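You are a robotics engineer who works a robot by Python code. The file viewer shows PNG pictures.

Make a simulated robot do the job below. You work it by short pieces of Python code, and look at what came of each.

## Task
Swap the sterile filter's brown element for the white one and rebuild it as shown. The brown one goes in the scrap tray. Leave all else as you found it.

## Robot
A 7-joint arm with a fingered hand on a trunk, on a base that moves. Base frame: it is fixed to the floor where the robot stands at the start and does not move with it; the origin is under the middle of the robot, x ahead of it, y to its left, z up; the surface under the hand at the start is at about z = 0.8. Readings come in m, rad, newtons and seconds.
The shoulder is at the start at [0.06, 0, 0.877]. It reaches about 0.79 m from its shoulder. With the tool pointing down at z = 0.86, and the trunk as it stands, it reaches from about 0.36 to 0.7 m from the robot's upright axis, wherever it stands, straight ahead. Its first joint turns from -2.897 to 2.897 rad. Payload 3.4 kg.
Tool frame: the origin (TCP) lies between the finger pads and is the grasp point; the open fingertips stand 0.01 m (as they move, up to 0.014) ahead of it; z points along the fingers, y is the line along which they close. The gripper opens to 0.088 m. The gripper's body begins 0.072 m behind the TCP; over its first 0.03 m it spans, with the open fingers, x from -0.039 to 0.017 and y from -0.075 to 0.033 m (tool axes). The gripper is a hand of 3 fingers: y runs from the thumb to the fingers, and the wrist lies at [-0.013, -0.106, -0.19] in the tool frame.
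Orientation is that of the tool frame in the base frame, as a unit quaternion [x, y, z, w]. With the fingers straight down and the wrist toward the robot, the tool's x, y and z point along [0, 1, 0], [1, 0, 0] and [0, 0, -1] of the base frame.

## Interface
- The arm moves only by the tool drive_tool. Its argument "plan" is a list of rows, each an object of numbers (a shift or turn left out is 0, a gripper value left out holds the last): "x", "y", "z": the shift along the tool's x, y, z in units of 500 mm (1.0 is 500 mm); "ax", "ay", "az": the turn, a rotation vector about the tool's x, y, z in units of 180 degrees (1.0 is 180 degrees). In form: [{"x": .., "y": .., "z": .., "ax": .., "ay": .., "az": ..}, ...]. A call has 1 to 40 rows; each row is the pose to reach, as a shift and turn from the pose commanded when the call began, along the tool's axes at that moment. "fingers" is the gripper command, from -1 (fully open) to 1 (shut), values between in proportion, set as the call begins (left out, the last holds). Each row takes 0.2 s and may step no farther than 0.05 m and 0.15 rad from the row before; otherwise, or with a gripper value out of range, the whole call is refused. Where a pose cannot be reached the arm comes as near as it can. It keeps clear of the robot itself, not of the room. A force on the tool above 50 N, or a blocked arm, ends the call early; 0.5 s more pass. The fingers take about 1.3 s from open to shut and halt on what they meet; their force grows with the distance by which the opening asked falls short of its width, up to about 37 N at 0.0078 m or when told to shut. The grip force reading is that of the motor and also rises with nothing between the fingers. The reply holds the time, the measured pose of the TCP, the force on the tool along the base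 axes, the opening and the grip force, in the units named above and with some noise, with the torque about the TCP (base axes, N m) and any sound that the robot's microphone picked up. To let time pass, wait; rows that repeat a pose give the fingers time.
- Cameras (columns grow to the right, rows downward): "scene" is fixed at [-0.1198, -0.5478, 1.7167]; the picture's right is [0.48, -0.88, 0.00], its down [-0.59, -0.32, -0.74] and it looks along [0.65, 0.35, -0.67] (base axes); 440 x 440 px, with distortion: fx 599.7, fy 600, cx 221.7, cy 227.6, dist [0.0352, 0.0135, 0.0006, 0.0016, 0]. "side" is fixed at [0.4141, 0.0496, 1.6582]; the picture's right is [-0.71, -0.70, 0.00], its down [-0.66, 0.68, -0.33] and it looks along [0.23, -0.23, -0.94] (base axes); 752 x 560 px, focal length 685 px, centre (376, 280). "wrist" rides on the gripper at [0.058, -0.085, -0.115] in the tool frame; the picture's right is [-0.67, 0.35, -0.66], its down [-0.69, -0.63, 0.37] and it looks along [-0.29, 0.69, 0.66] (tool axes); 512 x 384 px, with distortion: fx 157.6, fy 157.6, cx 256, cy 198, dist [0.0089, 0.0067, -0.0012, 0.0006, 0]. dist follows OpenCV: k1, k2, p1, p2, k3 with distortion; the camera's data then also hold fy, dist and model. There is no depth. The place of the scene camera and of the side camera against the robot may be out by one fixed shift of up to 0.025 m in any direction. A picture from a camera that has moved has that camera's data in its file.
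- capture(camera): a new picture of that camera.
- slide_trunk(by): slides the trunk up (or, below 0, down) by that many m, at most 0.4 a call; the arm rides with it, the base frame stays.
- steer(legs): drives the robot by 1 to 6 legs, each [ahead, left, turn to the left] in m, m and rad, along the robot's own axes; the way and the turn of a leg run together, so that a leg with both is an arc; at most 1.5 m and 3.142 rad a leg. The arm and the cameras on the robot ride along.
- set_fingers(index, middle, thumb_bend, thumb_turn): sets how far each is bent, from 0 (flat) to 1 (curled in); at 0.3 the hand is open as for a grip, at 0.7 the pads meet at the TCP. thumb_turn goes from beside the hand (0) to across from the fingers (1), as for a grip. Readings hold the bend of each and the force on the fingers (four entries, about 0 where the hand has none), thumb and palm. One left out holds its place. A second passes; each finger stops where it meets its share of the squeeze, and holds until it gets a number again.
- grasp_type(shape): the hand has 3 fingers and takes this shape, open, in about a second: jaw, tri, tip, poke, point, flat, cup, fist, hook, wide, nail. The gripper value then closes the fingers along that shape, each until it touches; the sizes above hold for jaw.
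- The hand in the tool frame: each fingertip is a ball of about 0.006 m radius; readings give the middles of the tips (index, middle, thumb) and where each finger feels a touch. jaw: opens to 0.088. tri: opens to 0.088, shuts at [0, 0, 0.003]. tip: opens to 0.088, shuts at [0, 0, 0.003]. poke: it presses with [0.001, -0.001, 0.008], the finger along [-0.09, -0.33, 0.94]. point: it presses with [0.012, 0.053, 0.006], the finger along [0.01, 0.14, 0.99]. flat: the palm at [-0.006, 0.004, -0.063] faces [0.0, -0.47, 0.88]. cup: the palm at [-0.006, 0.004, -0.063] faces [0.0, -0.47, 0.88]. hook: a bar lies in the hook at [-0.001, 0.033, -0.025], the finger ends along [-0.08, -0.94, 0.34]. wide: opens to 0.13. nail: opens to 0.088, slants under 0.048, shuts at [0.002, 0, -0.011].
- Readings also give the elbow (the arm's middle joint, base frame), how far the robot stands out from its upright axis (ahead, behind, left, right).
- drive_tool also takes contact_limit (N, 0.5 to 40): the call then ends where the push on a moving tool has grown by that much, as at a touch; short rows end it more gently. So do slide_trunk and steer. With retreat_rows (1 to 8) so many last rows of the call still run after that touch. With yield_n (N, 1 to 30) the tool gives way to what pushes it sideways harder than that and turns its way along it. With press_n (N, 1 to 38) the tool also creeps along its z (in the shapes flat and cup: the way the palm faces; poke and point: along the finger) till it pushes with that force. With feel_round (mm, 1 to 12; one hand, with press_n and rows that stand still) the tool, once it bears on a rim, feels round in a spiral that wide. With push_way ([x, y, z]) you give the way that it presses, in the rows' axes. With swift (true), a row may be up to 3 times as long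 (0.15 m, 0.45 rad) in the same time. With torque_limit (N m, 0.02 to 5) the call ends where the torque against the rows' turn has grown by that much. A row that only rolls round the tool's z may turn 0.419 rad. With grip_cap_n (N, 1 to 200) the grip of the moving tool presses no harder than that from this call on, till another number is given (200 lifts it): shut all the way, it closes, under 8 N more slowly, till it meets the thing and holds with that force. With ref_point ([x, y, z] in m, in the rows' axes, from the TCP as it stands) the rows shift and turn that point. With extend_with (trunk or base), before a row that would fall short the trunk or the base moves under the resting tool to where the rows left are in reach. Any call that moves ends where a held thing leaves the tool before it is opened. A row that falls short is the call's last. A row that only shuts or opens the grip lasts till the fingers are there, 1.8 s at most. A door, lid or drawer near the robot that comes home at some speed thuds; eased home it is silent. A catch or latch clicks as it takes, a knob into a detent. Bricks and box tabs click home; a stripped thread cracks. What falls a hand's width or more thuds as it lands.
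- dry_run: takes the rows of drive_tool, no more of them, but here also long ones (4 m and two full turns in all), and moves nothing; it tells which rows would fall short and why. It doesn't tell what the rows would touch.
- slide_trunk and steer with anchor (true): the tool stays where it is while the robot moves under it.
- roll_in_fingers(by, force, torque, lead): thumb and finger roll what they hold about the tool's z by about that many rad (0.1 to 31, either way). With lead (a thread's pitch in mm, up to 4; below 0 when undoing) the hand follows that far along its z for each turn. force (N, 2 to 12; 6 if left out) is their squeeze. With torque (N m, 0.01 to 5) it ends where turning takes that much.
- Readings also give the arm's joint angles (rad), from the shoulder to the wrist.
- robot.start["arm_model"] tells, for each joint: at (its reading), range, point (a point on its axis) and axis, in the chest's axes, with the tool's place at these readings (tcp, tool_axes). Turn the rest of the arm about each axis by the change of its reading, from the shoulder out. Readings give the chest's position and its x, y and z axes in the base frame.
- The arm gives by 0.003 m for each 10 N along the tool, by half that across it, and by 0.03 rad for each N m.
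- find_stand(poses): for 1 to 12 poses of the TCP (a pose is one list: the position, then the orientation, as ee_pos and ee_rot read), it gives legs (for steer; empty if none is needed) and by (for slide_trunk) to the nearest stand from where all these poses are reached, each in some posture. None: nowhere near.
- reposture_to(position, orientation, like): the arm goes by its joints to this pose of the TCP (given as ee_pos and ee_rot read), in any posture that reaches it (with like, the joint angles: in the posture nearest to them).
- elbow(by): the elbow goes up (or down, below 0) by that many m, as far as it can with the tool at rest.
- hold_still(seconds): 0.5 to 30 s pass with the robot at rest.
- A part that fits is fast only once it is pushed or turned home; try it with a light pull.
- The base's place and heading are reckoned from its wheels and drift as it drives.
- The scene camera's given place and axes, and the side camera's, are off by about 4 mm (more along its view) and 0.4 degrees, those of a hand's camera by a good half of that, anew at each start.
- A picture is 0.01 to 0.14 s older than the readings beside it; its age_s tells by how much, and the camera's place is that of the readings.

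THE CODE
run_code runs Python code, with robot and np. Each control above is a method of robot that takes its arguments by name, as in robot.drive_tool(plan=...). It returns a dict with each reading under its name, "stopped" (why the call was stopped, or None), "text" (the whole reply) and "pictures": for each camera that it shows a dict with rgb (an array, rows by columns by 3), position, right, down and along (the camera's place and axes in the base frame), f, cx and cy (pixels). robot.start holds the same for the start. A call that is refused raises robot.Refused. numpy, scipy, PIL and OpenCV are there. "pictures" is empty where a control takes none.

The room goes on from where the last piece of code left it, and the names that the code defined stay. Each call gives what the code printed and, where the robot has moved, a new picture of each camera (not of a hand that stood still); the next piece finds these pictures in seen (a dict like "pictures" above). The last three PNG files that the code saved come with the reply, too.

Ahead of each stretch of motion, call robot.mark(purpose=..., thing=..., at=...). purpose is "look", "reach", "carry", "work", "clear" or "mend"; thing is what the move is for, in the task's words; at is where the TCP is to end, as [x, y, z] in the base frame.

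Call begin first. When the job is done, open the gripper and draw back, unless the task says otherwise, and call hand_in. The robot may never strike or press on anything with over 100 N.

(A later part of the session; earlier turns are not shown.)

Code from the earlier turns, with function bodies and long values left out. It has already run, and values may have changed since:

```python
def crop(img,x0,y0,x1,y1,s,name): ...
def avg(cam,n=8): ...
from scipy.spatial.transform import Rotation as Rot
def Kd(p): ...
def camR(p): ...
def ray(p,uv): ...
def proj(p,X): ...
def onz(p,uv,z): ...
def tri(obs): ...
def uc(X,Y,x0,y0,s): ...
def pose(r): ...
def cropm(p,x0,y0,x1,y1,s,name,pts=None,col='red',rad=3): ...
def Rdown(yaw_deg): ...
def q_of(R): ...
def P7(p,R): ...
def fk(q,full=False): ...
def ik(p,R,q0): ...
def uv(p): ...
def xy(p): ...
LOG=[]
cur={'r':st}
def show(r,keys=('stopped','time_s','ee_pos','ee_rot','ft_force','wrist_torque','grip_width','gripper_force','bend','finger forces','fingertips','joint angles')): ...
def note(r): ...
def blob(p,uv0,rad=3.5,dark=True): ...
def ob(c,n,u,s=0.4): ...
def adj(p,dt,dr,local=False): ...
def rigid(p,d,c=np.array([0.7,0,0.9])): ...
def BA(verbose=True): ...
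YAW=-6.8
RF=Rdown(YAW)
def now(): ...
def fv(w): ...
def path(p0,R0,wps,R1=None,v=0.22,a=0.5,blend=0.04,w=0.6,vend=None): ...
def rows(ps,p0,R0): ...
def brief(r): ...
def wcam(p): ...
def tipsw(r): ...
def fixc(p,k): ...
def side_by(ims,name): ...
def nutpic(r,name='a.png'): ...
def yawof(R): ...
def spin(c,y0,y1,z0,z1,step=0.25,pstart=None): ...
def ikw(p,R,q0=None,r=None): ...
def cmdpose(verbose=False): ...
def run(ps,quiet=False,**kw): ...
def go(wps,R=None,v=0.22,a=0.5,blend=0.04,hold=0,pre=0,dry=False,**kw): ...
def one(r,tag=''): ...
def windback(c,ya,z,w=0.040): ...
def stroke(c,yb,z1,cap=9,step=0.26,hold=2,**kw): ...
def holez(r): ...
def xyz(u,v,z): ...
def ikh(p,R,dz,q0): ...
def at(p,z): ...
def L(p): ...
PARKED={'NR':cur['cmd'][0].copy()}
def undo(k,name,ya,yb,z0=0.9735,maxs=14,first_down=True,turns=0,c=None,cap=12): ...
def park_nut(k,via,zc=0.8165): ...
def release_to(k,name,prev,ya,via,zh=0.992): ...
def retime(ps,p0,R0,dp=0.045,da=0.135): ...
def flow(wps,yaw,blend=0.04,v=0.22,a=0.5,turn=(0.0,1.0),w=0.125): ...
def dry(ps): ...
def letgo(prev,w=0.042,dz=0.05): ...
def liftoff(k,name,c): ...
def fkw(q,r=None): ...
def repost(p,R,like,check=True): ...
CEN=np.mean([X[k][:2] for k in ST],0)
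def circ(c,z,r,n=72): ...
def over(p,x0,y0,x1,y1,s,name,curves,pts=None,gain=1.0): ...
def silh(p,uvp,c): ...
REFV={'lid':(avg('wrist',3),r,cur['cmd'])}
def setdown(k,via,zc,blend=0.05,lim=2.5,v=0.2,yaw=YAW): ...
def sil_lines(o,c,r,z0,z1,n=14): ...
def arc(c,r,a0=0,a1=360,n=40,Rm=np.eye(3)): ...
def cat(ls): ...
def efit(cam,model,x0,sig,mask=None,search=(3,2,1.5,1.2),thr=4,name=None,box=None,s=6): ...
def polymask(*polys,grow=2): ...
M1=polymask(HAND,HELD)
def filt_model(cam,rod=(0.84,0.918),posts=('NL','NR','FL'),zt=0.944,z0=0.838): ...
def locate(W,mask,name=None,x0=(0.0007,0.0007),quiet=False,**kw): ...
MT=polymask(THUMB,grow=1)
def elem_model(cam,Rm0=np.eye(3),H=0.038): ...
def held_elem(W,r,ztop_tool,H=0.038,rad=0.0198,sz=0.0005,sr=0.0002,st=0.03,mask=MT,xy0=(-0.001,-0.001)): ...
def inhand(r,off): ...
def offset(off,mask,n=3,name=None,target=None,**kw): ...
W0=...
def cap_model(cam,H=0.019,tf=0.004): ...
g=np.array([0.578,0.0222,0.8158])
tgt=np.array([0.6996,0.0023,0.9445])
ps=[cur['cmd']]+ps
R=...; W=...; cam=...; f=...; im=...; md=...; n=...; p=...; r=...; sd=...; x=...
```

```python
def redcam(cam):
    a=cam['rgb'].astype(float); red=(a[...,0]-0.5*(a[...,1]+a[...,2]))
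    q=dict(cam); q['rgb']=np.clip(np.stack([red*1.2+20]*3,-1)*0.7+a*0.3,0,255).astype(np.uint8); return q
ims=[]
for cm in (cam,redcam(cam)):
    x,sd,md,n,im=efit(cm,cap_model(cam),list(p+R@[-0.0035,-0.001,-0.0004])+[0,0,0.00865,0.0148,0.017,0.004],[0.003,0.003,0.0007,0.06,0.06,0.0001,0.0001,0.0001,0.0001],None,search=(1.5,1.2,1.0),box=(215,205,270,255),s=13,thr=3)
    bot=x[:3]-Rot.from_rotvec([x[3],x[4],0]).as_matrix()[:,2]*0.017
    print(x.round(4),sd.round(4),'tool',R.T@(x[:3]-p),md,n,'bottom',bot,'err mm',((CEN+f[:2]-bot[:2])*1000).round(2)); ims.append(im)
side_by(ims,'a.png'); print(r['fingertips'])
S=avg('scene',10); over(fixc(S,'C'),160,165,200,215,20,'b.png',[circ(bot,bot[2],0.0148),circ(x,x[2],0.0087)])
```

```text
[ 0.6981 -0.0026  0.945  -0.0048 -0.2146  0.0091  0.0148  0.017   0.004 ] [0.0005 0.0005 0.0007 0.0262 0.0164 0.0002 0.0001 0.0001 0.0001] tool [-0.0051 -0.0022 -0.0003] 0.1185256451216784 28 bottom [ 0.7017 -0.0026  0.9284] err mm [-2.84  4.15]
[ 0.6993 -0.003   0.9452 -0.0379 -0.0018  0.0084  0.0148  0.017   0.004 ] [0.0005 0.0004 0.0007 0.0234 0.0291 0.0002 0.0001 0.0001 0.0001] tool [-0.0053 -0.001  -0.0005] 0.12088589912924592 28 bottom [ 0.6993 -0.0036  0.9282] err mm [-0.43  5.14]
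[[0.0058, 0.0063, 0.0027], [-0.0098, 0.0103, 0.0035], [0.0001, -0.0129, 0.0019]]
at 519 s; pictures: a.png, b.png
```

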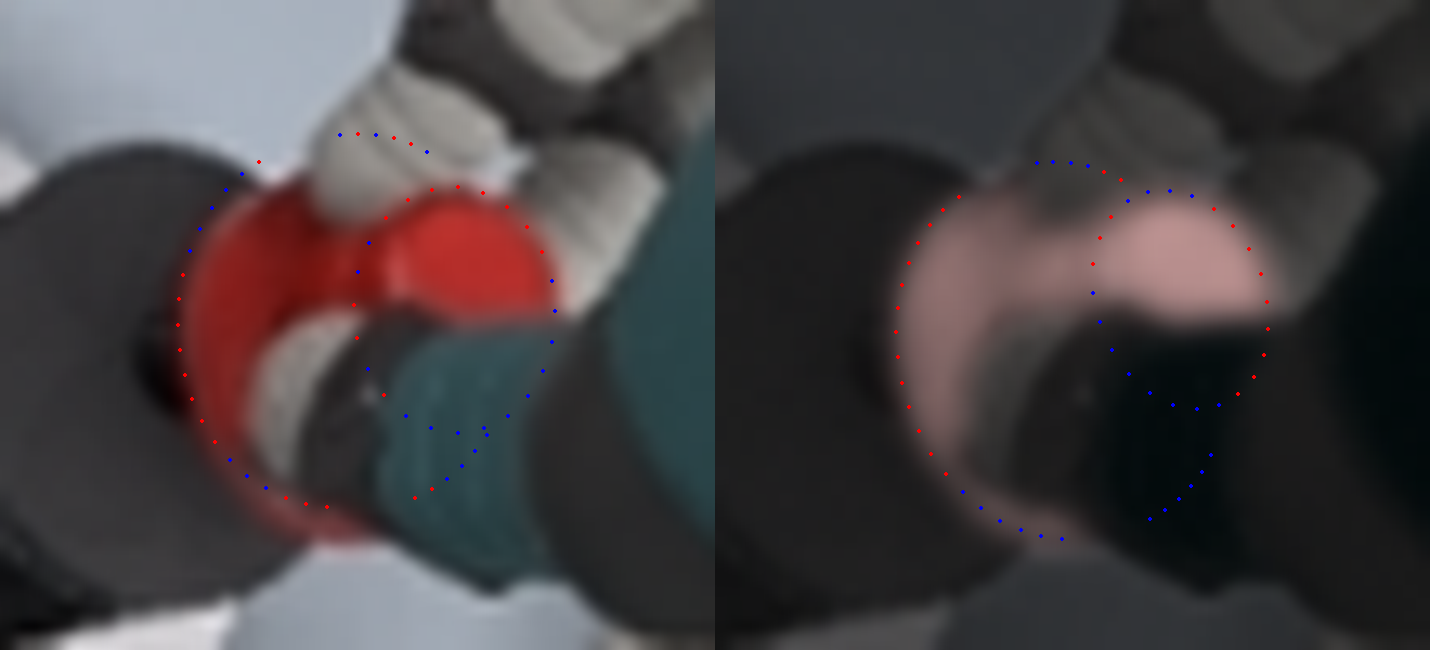

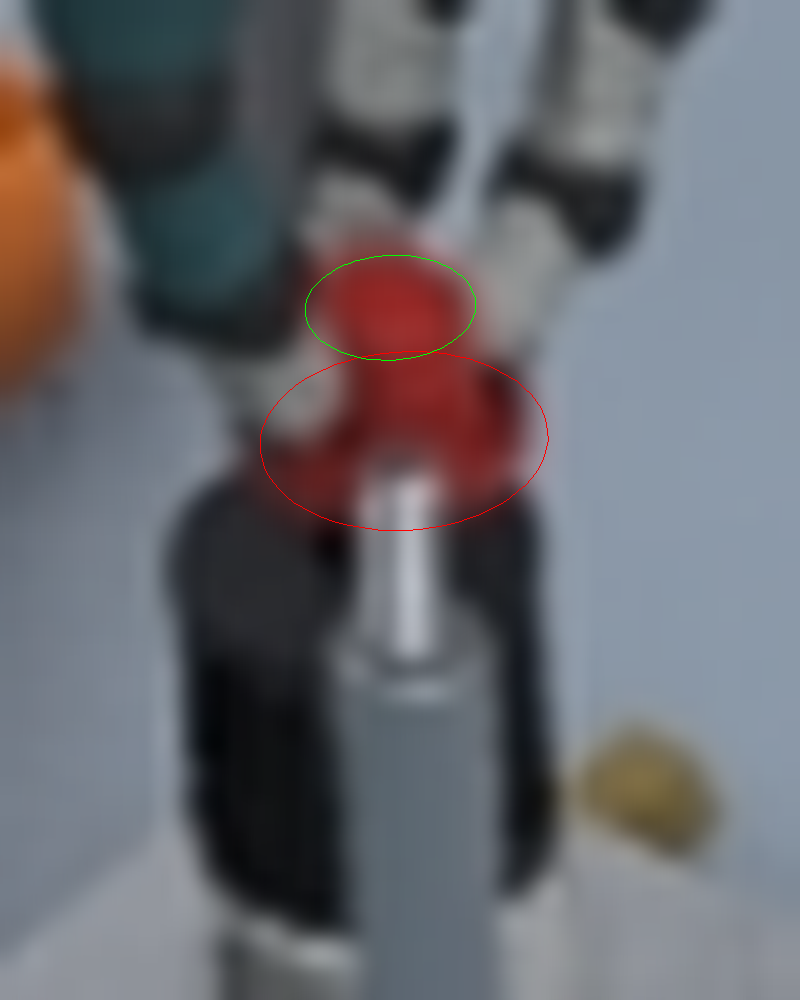

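```python
Wn=avg('wrist',12); camn=wcam(Wn)
def cap2(cam):
    def m(x):
        Rm=Rot.from_rotvec([x[3],x[4],0]).as_matrix(); c=np.array(x[:3])
        return cat([arc(c,x[5],0,360,36,Rm),arc(c-Rm[:,2]*x[7],x[6],0,360,60,Rm)])
    return m
# masks: keep only edges that border on red
def notred(cam,th=35):
    from scipy.ndimage import binary_dilation
    a=cam['rgb'].astype(float); red=(a[...,0]-0.5*(a[...,1]+a[...,2]))
    return ~binary_dilation(red>th,iterations=2)
ims=[]
for nm in ('cap','capup','cappark'):
    ims.append(cropm(REFV[nm][0],215,205,270,255,8,None)); print(nm,REFV[nm][1]['fingertips'],pose(REFV[nm][1])[0])
side_by(ims,'b.png')
p,R=pose(r)
def draw(c,tx,ty,cam=camn):
    Rm=Rot.from_rotvec([tx,ty,0]).as_matrix()
    return over(cam,215,205,270,255,13,None,[arc(c,0.0083,0,360,60,Rm)[0],arc(c-Rm[:,2]*0.014,0.0148,0,360,60,Rm)[0],arc(c-Rm[:,2]*0.017,0.0148,0,360,60,Rm)[0]],gain=1.5)
side_by([draw(p+R@[-0.0048,-0.001,-0.0005],0,0),cropm(dict(Wn,rgb=np.clip(255*(Wn['rgb']/255.)**(1/1.6),0,255).astype(np.uint8)),215,205,270,255,13,None)],'a.png')
```

```text
cap [[0.0046, 0.0124, 0.0028], [-0.0097, 0.0107, 0.0037], [0.0007, -0.0114, 0.0016]] [0.6996 0.0025 0.9279]
capup [[0.0057, 0.0108, 0.0027], [-0.0093, 0.0106, 0.0042], [-0.0008, -0.012, 0.0025]] [0.6972 0.0021 0.9579]
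cappark [[0.0054, 0.0114, 0.0028], [-0.0101, 0.0092, 0.003], [0.001, -0.0114, 0.0027]] [0.5798 0.0204 0.8158]
at 519 s; pictures: b.png, a.png
```

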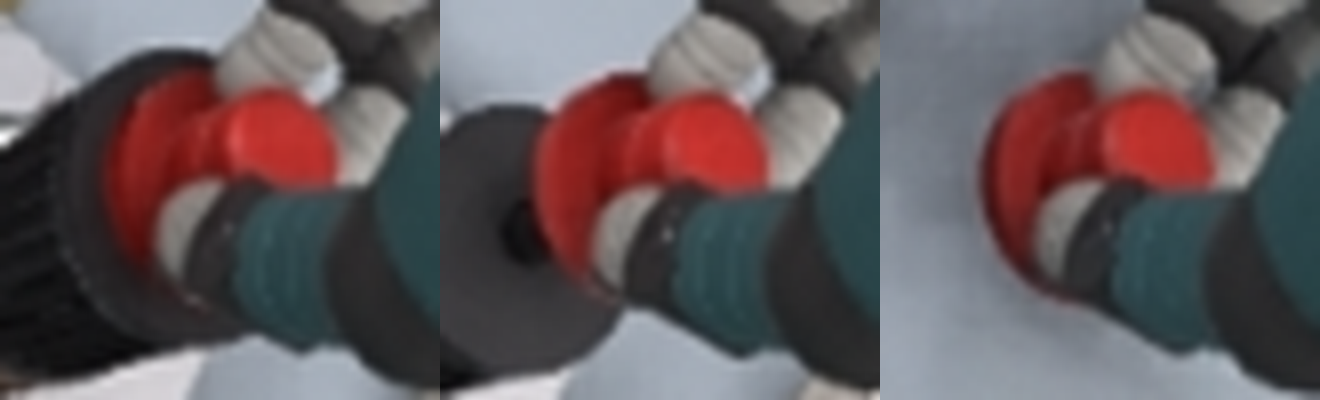

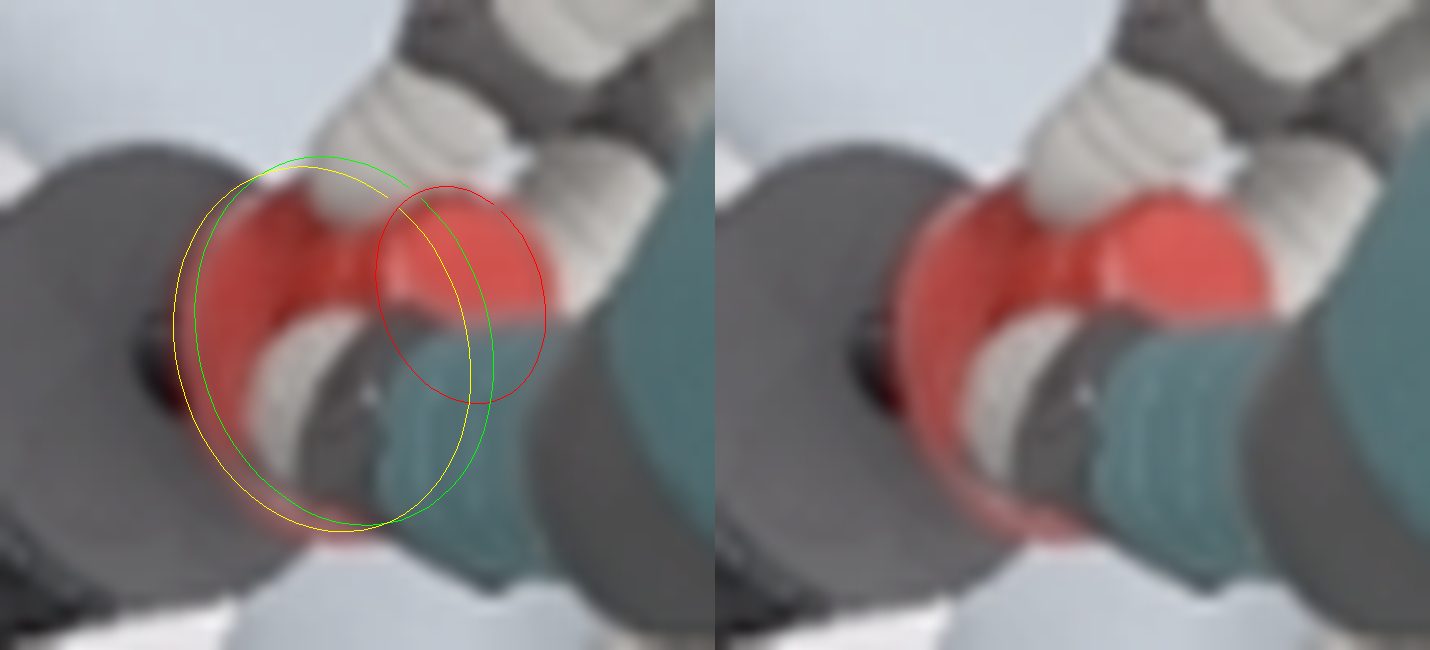

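```python
RC=RF@Rot.from_rotvec([-0.06,0.02,0]).as_matrix(); b=np.array([-0.0052,-0.0022,0.0165])
cc=CEN+[0.0007,0.0006]-(RC@b)[:2]; print(cc)
robot.mark(purpose='carry',thing='red cap',at=L(at(cc,0.9285)))
ps=[(at((cc+cur['cmd'][0][:2])/2,0.944),RF@Rot.from_rotvec([-0.03,0.01,0]).as_matrix()),(at(cc,0.9432),RC)]+[(at(cc,z),RC) for z in np.arange(0.9418,0.9245,-0.002)]
r=run(ps,contact_limit=3,quiet=True); one(r,'insert'); print(cur['cmd'][0])
W=avg('wrist',6); side_by([cropm(W,205,195,280,260,10,None),cropm(REFV['cap'][0],205,195,280,260,10,None)],'a.png')
```

```text
[0.7004 0.0065]
insert t 521.6 p [0.6999 0.0062 0.9271] yaw -6.9 F [-0.5, -1.2, -1.5] Tz 0.0 w 0.0084 ff [4.9, 6.2, 0.1, 0.1, 8.9, 0.0] touch [[0.0021, 0.004, 0.0032], [-0.0092, 0.0074, 0.0034], [-0.0008, -0.0079, 0.0016]] stopped in row 11: the force on the tool changed by as much as was asked; the commanded pose now lies on the row's line, as far along as the tool got 
[0.7002 0.0063 0.9291]
at 522 s; pictures: scene, wrist, side, a.png
```

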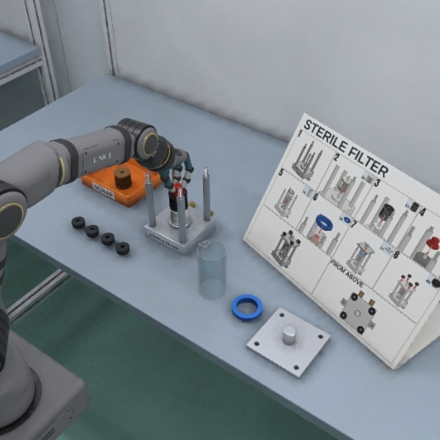

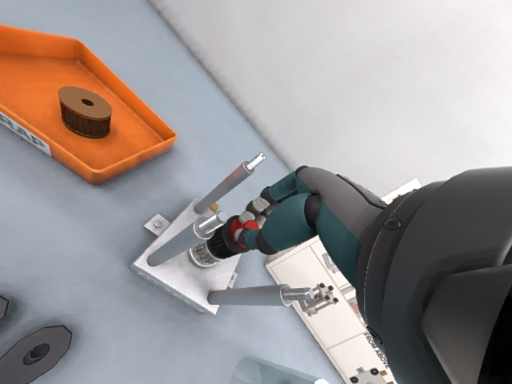

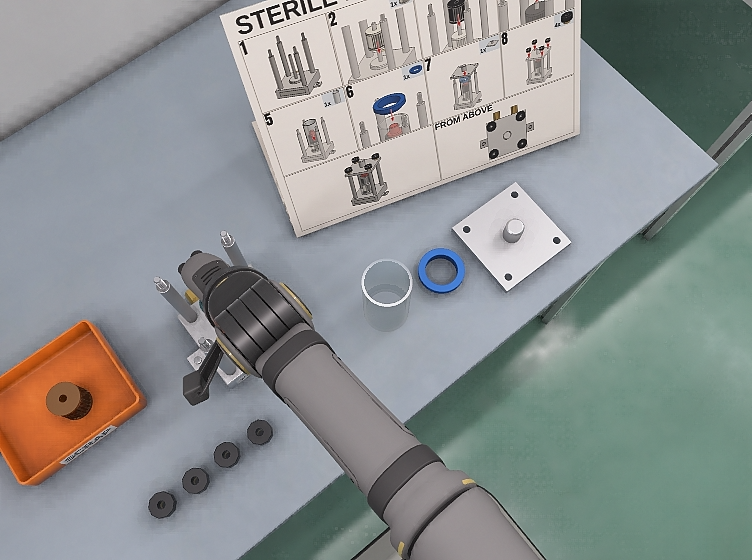

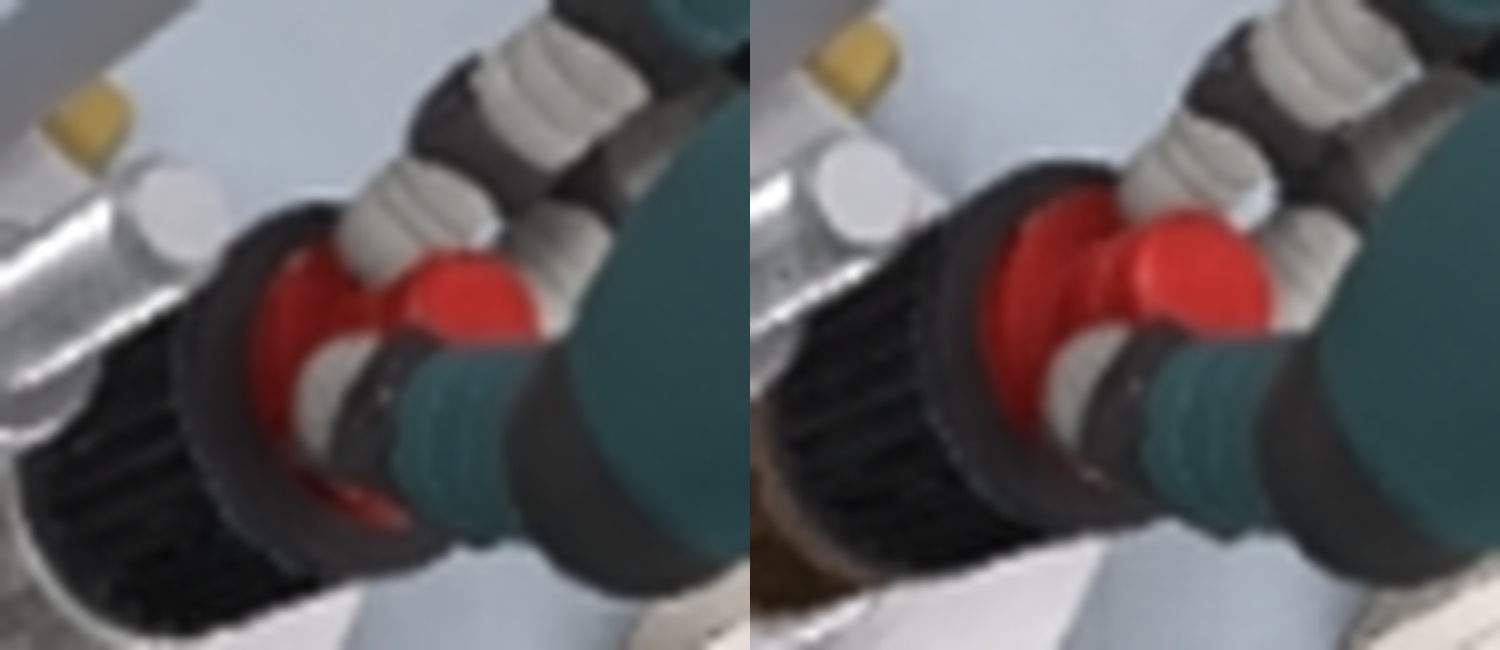

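```python
robot.mark(purpose='work',thing='red cap',at=L(cur['cmd'][0]-[0,0,0.002]))
p0=cur['cmd'][0].copy()
r=run([(p0-[0,0,d],RC) for d in (0.001,0.002,0.003,0.004,0.005,0.006)],contact_limit=10,quiet=True); one(r,'press'); print(cur['cmd'][0]); print(r['text'].split('\n')[-1])
W=avg('wrist',6); im1=cropm(W,205,195,280,260,10,None)
side_by([im1,cropm(REFV['cap'][0],205,195,280,260,10,None)],'a.png')
```

```text
press t 522.9 p [0.701  0.0061 0.9275] yaw -7.0 F [0.2, -1.0, 8.4] Tz 0.0 w 0.0082 ff [5.4, 8.0, 0.0, 0.0, 15.2, 0.1] touch [[0.0037, 0.0044, 0.0024], [-0.0089, 0.0075, 0.0038], [-0.0022, -0.0097, 0.0048]]  
[0.7002 0.0063 0.9231]
chest axes: [[0.9932, -0.1163, 0.0009], [0.1163, 0.9932, -0.0003], [-0.0008, 0.0004, 1.0]]
at 523 s; pictures: scene, wrist, side, a.png
```

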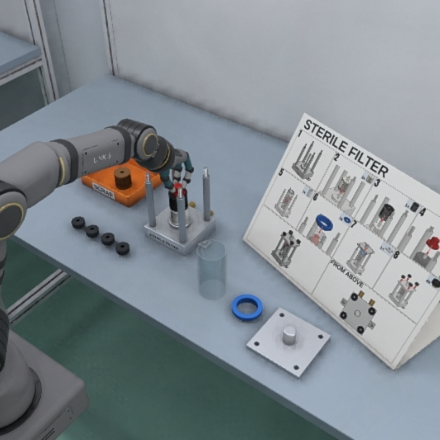

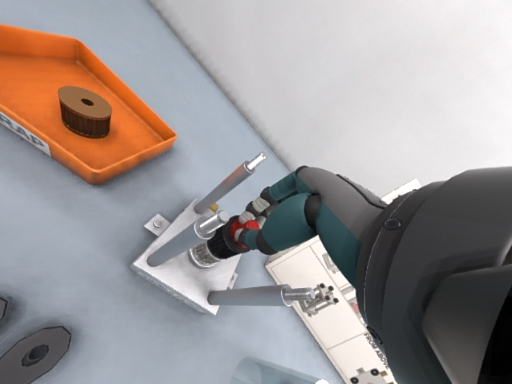

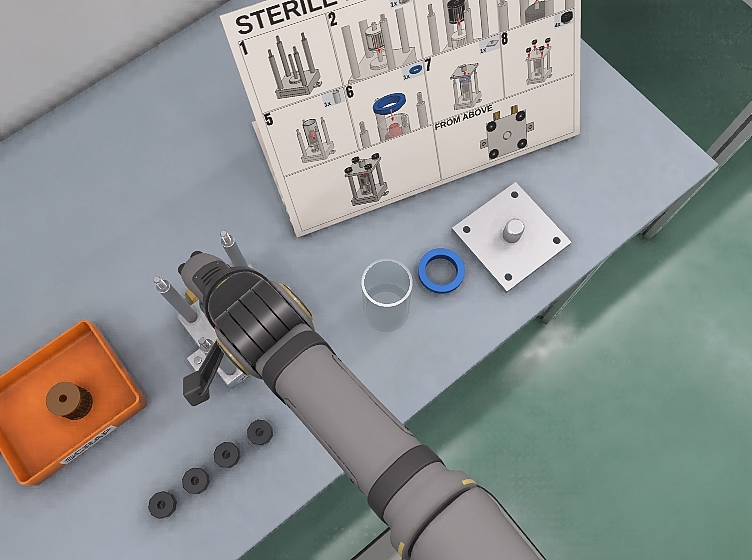

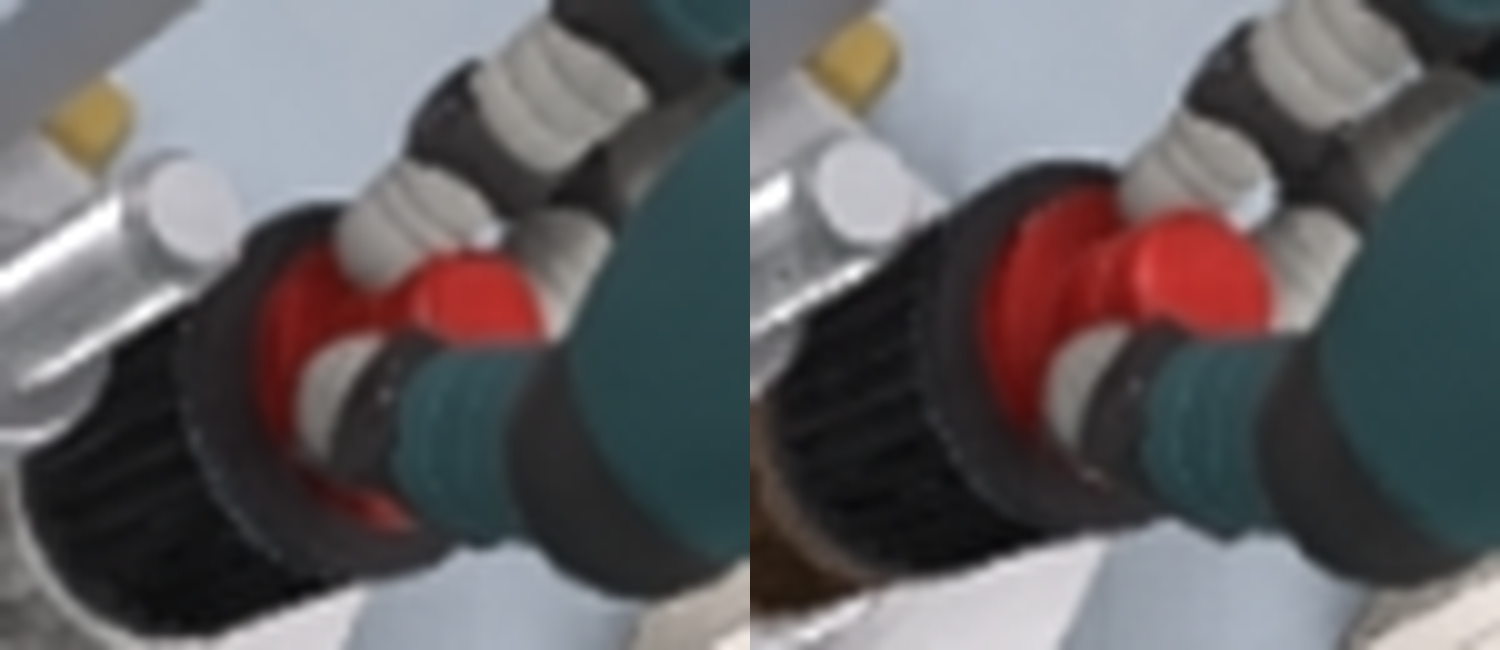

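```python
p0=cur['cmd'][0].copy()
r=run([(at(p0,z),RC) for z in (0.9255,0.9275,0.9285,0.929,0.929,0.929,0.929)],quiet=True); one(r,'pull')
W=avg('wrist',6)
side_by([cropm(W,205,195,280,260,10,None),im1],'a.png')
for e in LOG:
    if e.get('sound'): print(e['time_s'],e['sound'],e['ee_pos'],e['ft_force'])
```

```text
pull t 524.5 p [0.7002 0.0048 0.9289] yaw -6.8 F [1.63, 1.15, 1.45] Tz 0.04 w 0.0077 ff [6.4, 7.4, 0.0, 0.0, 10.1, 0.0] touch [[0.0031, 0.0043, 0.0034], [-0.0088, 0.0072, 0.0029], [-0.001, -0.0092, 0.0019]]
at 525 s; pictures: scene, wrist, side, a.png
```

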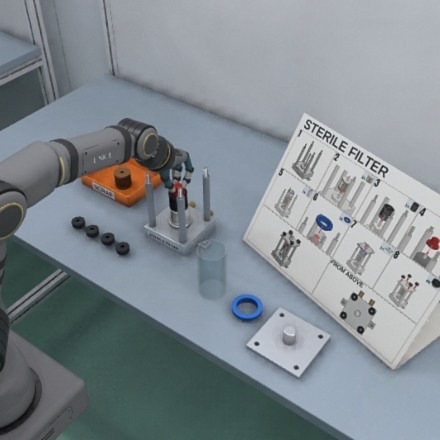

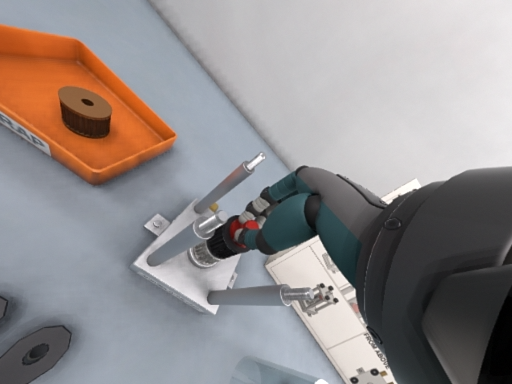

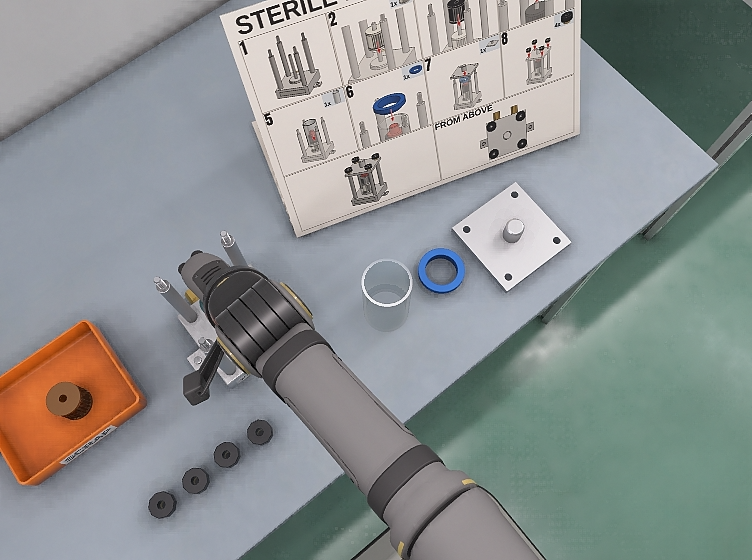

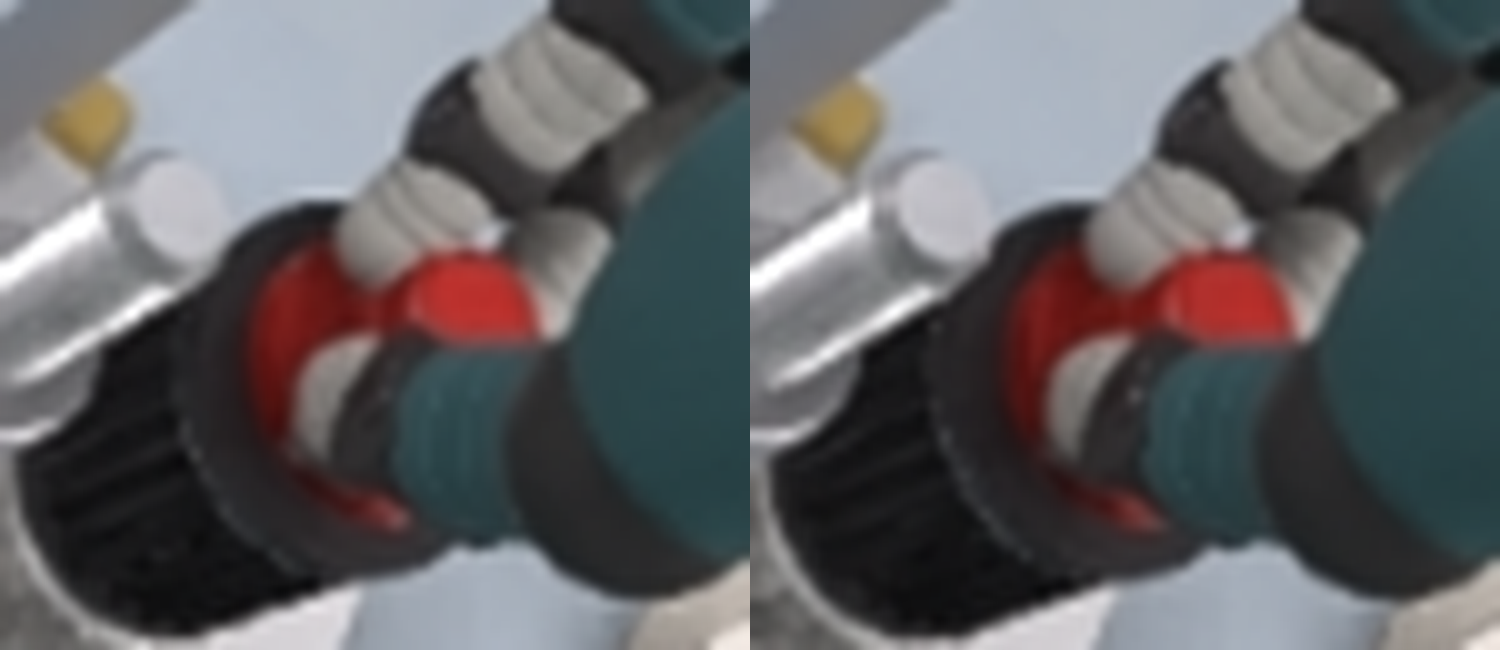

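```python
t0=REFV['cap'][1]['time_s']
for e in LOG:
    if t0-4<e['time_s']<t0+9 or e['time_s']>521: print(e['time_s'],e['ee_pos'],e['ft_force'],e.get('mean force'),e['finger forces'],(e['stopped'] or '')[:50],[l for l in e['text'].split('\n') if 'sound' in l or 'click' in l or 'pop' in l])
```

```text
425.5 [0.7, 0.0027, 0.9283] [0.0, 0.2, 0.1] None [0.1, 0.1, 0.0, 0.0, 0.1, 0.1]  []
428.0 [0.6996, 0.0025, 0.9279] [2.3, -0.8, 0.3] [2.2, -0.17, 0.15] [6.5, 5.5, 0.1, 0.0, 8.6, 0.0]  []
429.1 [0.6984, 0.0019, 0.9296] [0.3, 0.4, 1.2] None [3.5, 4.0, 0.0, 0.0, 7.1, 0.0] stopped in row 3: the force on the tool changed by ['heard: pop']
430.9 [0.6972, 0.0021, 0.9579] [0.3, 0.0, 0.0] None [4.3, 4.2, 0.0, 0.1, 7.7, 0.0]  []
433.6 [0.5791, 0.0221, 0.8219] [-0.6, 0.7, 0.5] None [5.1, 4.6, 0.0, 0.0, 7.6, 0.1]  []
435.2 [0.5798, 0.0204, 0.8158] [0.5, 0.0, 1.8] None [7.0, 5.5, 0.1, 0.0, 10.3, 0.0] stopped in row 5: the force on the tool changed by []
436.6 [0.5794, 0.0209, 0.8157] [-0.9, -0.2, -0.3] [-0.08, 0.22, 0.59] [0.0, 0.1, 0.0, 0.0, 0.0, 0.0]  []
521.6 [0.6999, 0.0062, 0.9271] [-0.5, -1.2, -1.5] None [4.9, 6.2, 0.1, 0.1, 8.9, 0.0] stopped in row 11: the force on the tool changed b []
522.9 [0.701, 0.0061, 0.9275] [0.2, -1.0, 8.4] None [5.4, 8.0, 0.0, 0.0, 15.2, 0.1]  []
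524.5 [0.7002, 0.0048, 0.9289] [2.1, 1.1, 1.3] [1.63, 1.15, 1.45] [6.4, 7.4, 0.0, 0.0, 10.1, 0.0]  []
at 525 s; pictures: none, as the robot has not moved
```

```python
for e in LOG:
    h=[l for l in e['text'].split('\n') if l.startswith('heard')]
    if h: print(e['time_s'],h,e['ee_pos'],e.get('heard'))
def one(r,tag=''):
    p,R=pose(r); print(tag,'t',r['time_s'],'p',p,'yaw %.1f'%yawof(R),'F',r.get('mean force',r['ft_force']),'Tz',r['wrist_torque'][2],'w',r['grip_width'],'ff',r['finger forces'],'touch',r.get('touch'),(r['stopped'] or '')[:70],[l for l in r['text'].split('\n') if l.startswith('heard')])
p0=cur['cmd'][0].copy()
r=run([(at(p0,z),RC) for z in (0.9296,0.9302,0.9308,0.9313,0.9313,0.9313,0.9313)],contact_limit=3.5,quiet=True); one(r,'pull'); print(cur['cmd'][0])
W=avg('wrist',6)
side_by([cropm(W,205,195,280,260,10,None),im1],'a.png')
```

```text
429.1 ['heard: pop'] [0.6984, 0.0019, 0.9296] pop
521.6 ['heard: snap'] [0.6999, 0.0062, 0.9271] snap
pull t 526.1 p [0.701  0.0064 0.9298] yaw -6.8 F [1.04, -0.48, -3.05] Tz 0.06 w 0.0076 ff [5.0, 7.4, 0.0, 0.0, 9.8, 0.0] touch [[0.0031, 0.0027, 0.0028], [-0.0092, 0.0064, 0.0025], [-0.0009, -0.0087, 0.0021]]  []
[0.7002 0.0063 0.9313]
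at 526 s; pictures: scene, wrist, side, a.png
```

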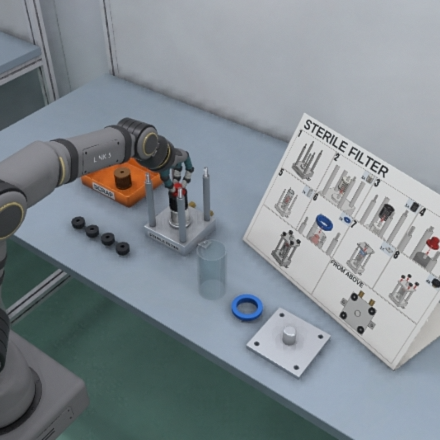

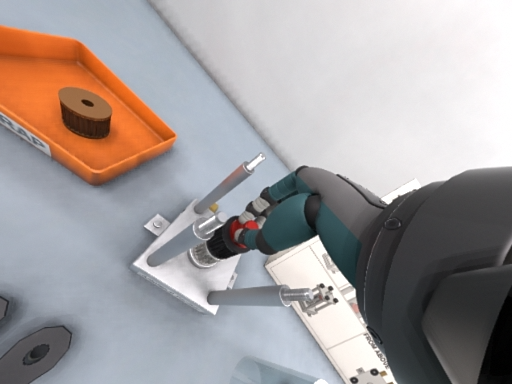

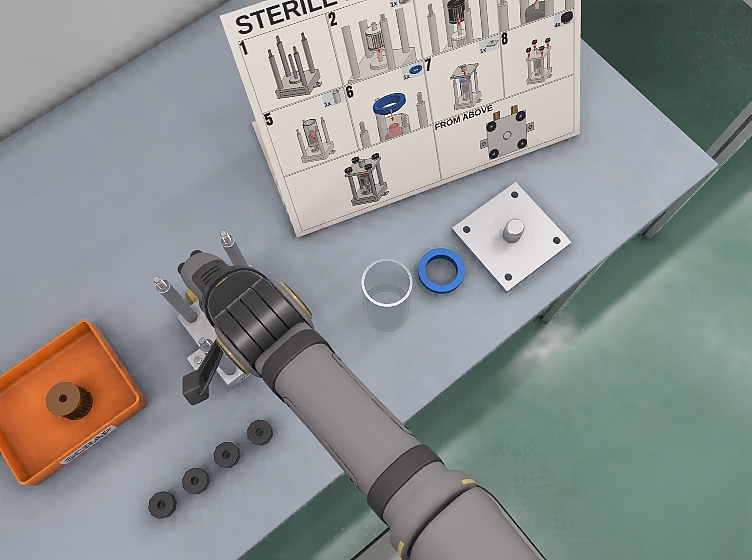

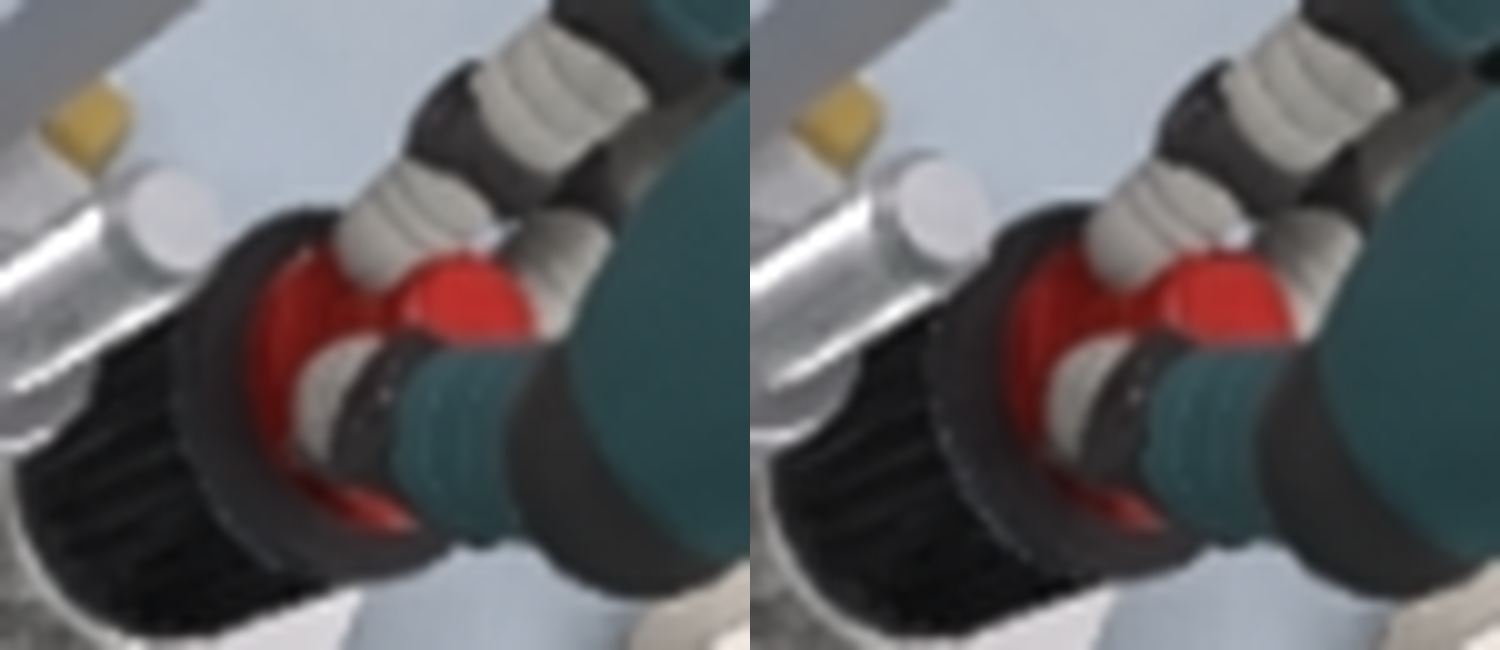

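```python
p0=at(cur['cmd'][0],0.9295)
robot.mark(purpose='clear',thing='red cap',at=L(at(p0,1.0)))
r=run([(p0,RC)]*2,fingers=fv(0.036),quiet=True); one(r,'open')
gb=at(PARKED['bowl']+[0.0002,0.0003,0],0.8965)
ps=flow([at(p0,1.008),at(gb,1.008),gb],YAW,blend=[0.025,0.055],v=0.2,a=0.4,turn=(0.1,0.5))
for p,R in ps: print(p.round(4),end=' ')
if dry(ps) and r['grip_width']>0.022:
    robot.mark(purpose='reach',thing='clear bowl',at=L(gb))
    r=run(ps,fingers=fv(0.076),quiet=True); one(r,'reach'); print(r['joint angles'])
    W=avg('wrist',4); W0,r0,c0=REFV['bowlpark']; print(pose(r0)[0],r0['touch'],r0['grip_width'])
    side_by([cropm(W,175,180,295,290,6,None),cropm(W0,175,180,295,290,6,None)],'a.png')
    S=avg('side',6); C=avg('scene',6)
    side_by([over(fixc(S,'S'),150,220,330,430,4,None,[circ(CEN,0.929,0.0087)]),over(fixc(C,'C'),130,160,225,280,7,None,[circ(CEN,0.929,0.0087)])],'b.png')
```

```text
open t 527.2 p [0.6988 0.0064 0.9299] yaw -6.9 F [-0.1, -0.4, 0.0] Tz -0.02 w 0.03 ff [0.0, 0.0, 0.0, 0.0, 0.0, 0.0] touch None  []
[0.7002 0.0063 0.9364] [0.7002 0.0063 0.9572] [0.6998 0.0057 0.991 ] [ 0.6823 -0.0173  1.008 ] [ 0.6598 -0.0469  1.008 ] [ 0.6373 -0.0765  1.008 ] [ 0.6148 -0.1061  1.0075] [ 0.5948 -0.1324  0.9925] [ 0.5875 -0.1419  0.9581] [ 0.5874 -0.1421  0.9242] [ 0.5874 -0.1421  0.9034] [ 0.5874 -0.1421  0.8965] 12 rows: every row is in reach
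reach t 530.2 p [ 0.5869 -0.1418  0.8958] yaw -7.1 F [0.4, 0.5, 0.1] Tz 0.0 w 0.0775 ff [0.1, 0.0, 0.1, 0.0, 0.0, 0.0] touch None  []
[1.126, 0.073, 0.586, 1.937, 0.487, 0.628, -0.867]
[ 0.5877 -0.1426  0.8963] [[0.0048, 0.0274, 0.004], [-0.0074, 0.0281, 0.0044], [0.0, -0.0286, 0.0033]] 0.0516
at 530 s; pictures: scene, wrist, side, a.png, b.png
```

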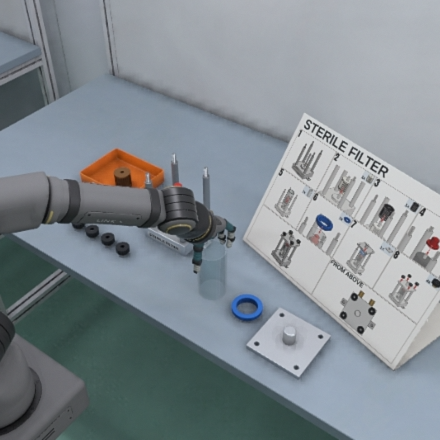

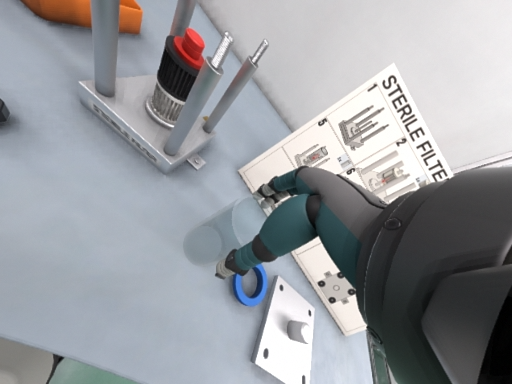

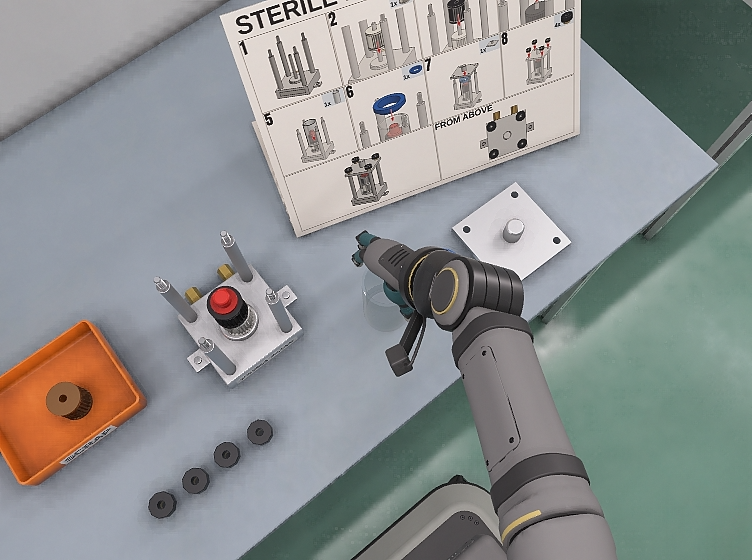

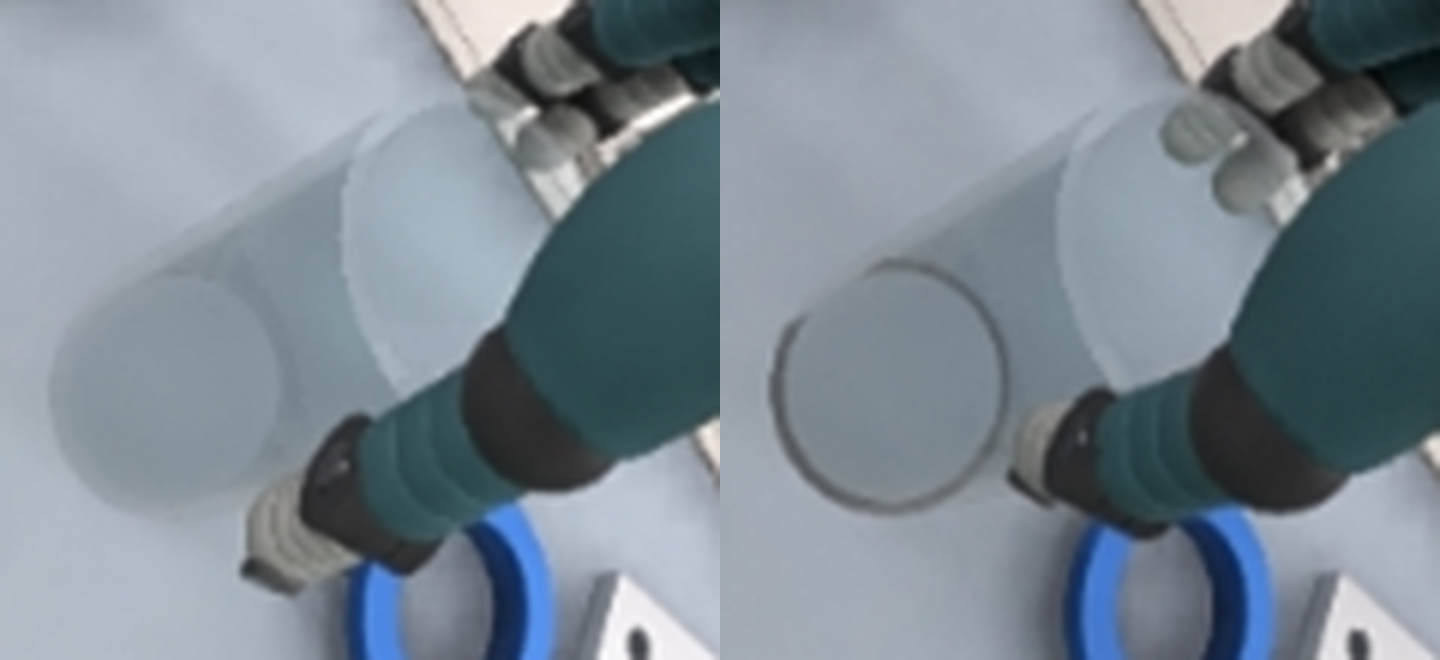

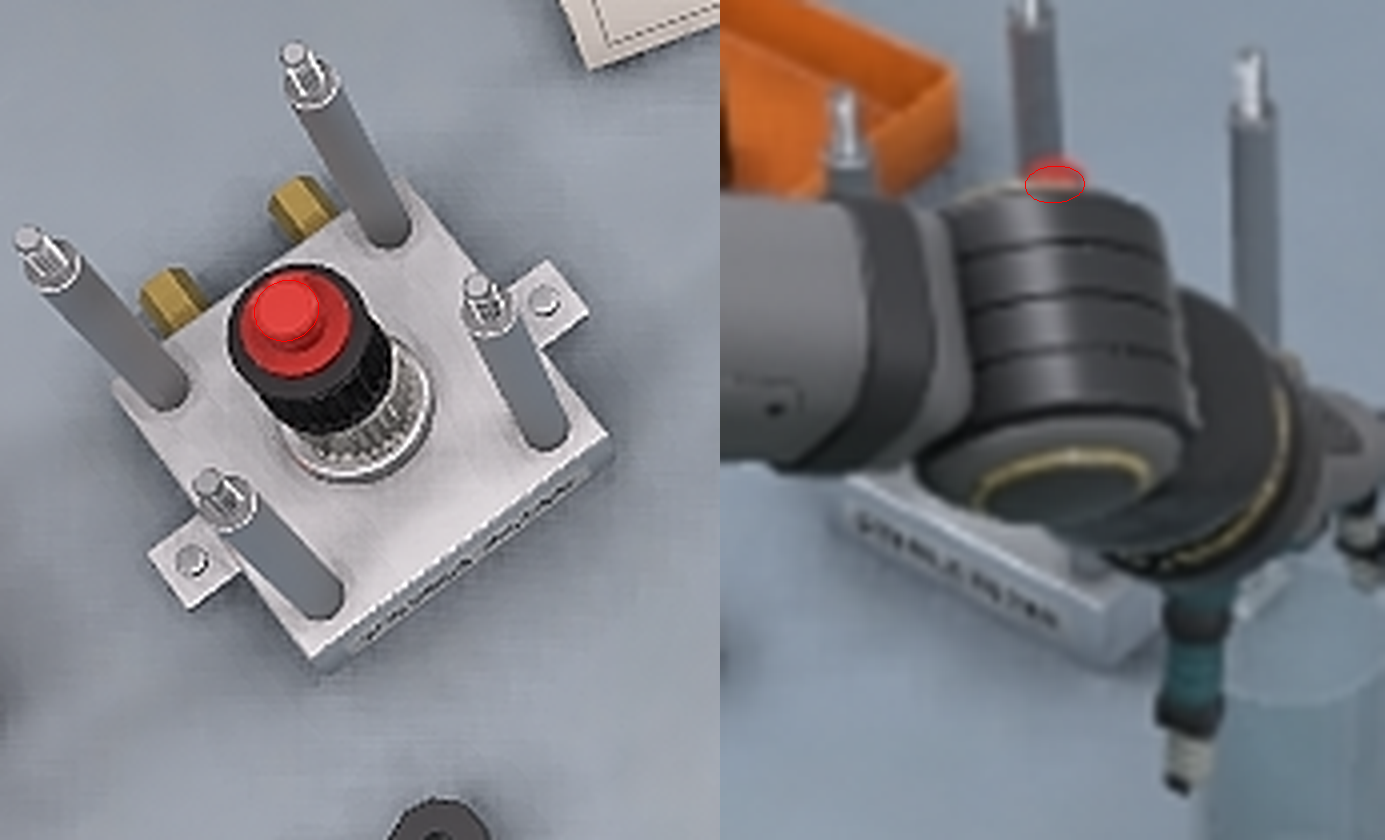

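```python
g=at(gb+[-0.0002,-0.0006,0],0.896)
r=run([(g,RF)]*6,fingers=1,grip_cap_n=10,quiet=True); one(r,'grip')
W=avg('wrist',4)
side_by([cropm(W,175,180,295,290,4,None)]+[cropm(REFV[k][0],175,180,295,290,4,None) for k in('bowlpark','bowlup','bowl')],'a.png')
for k in('bowlup','bowl'): print(k,pose(REFV[k][1])[0],REFV[k][2][0],REFV[k][1]['touch'])
```

```text
grip t 532.8 p [ 0.587  -0.142   0.8955] yaw -7.1 F [0.25, -0.22, 0.08] Tz -0.04 w 0.0516 ff [5.3, 3.3, 0.1, 0.0, 8.8, 0.0] touch [[0.0052, 0.0261, 0.0032], [-0.007, 0.0264, 0.0031], [-0.0001, -0.0304, 0.0032]]  []
bowlup [0.6987 0.0023 0.9407] [0.6992 0.002  0.941 ] [[0.0049, 0.0284, 0.0027], [-0.0073, 0.0275, 0.0035], [0.0, -0.0285, 0.0027]]
bowl [0.6983 0.0016 0.9257] [0.6992 0.002  0.926 ] [[0.0044, 0.0279, 0.0037], [-0.0078, 0.0277, 0.0033], [0.0002, -0.0279, 0.0026]]
at 533 s; pictures: scene, wrist, side, a.png
```

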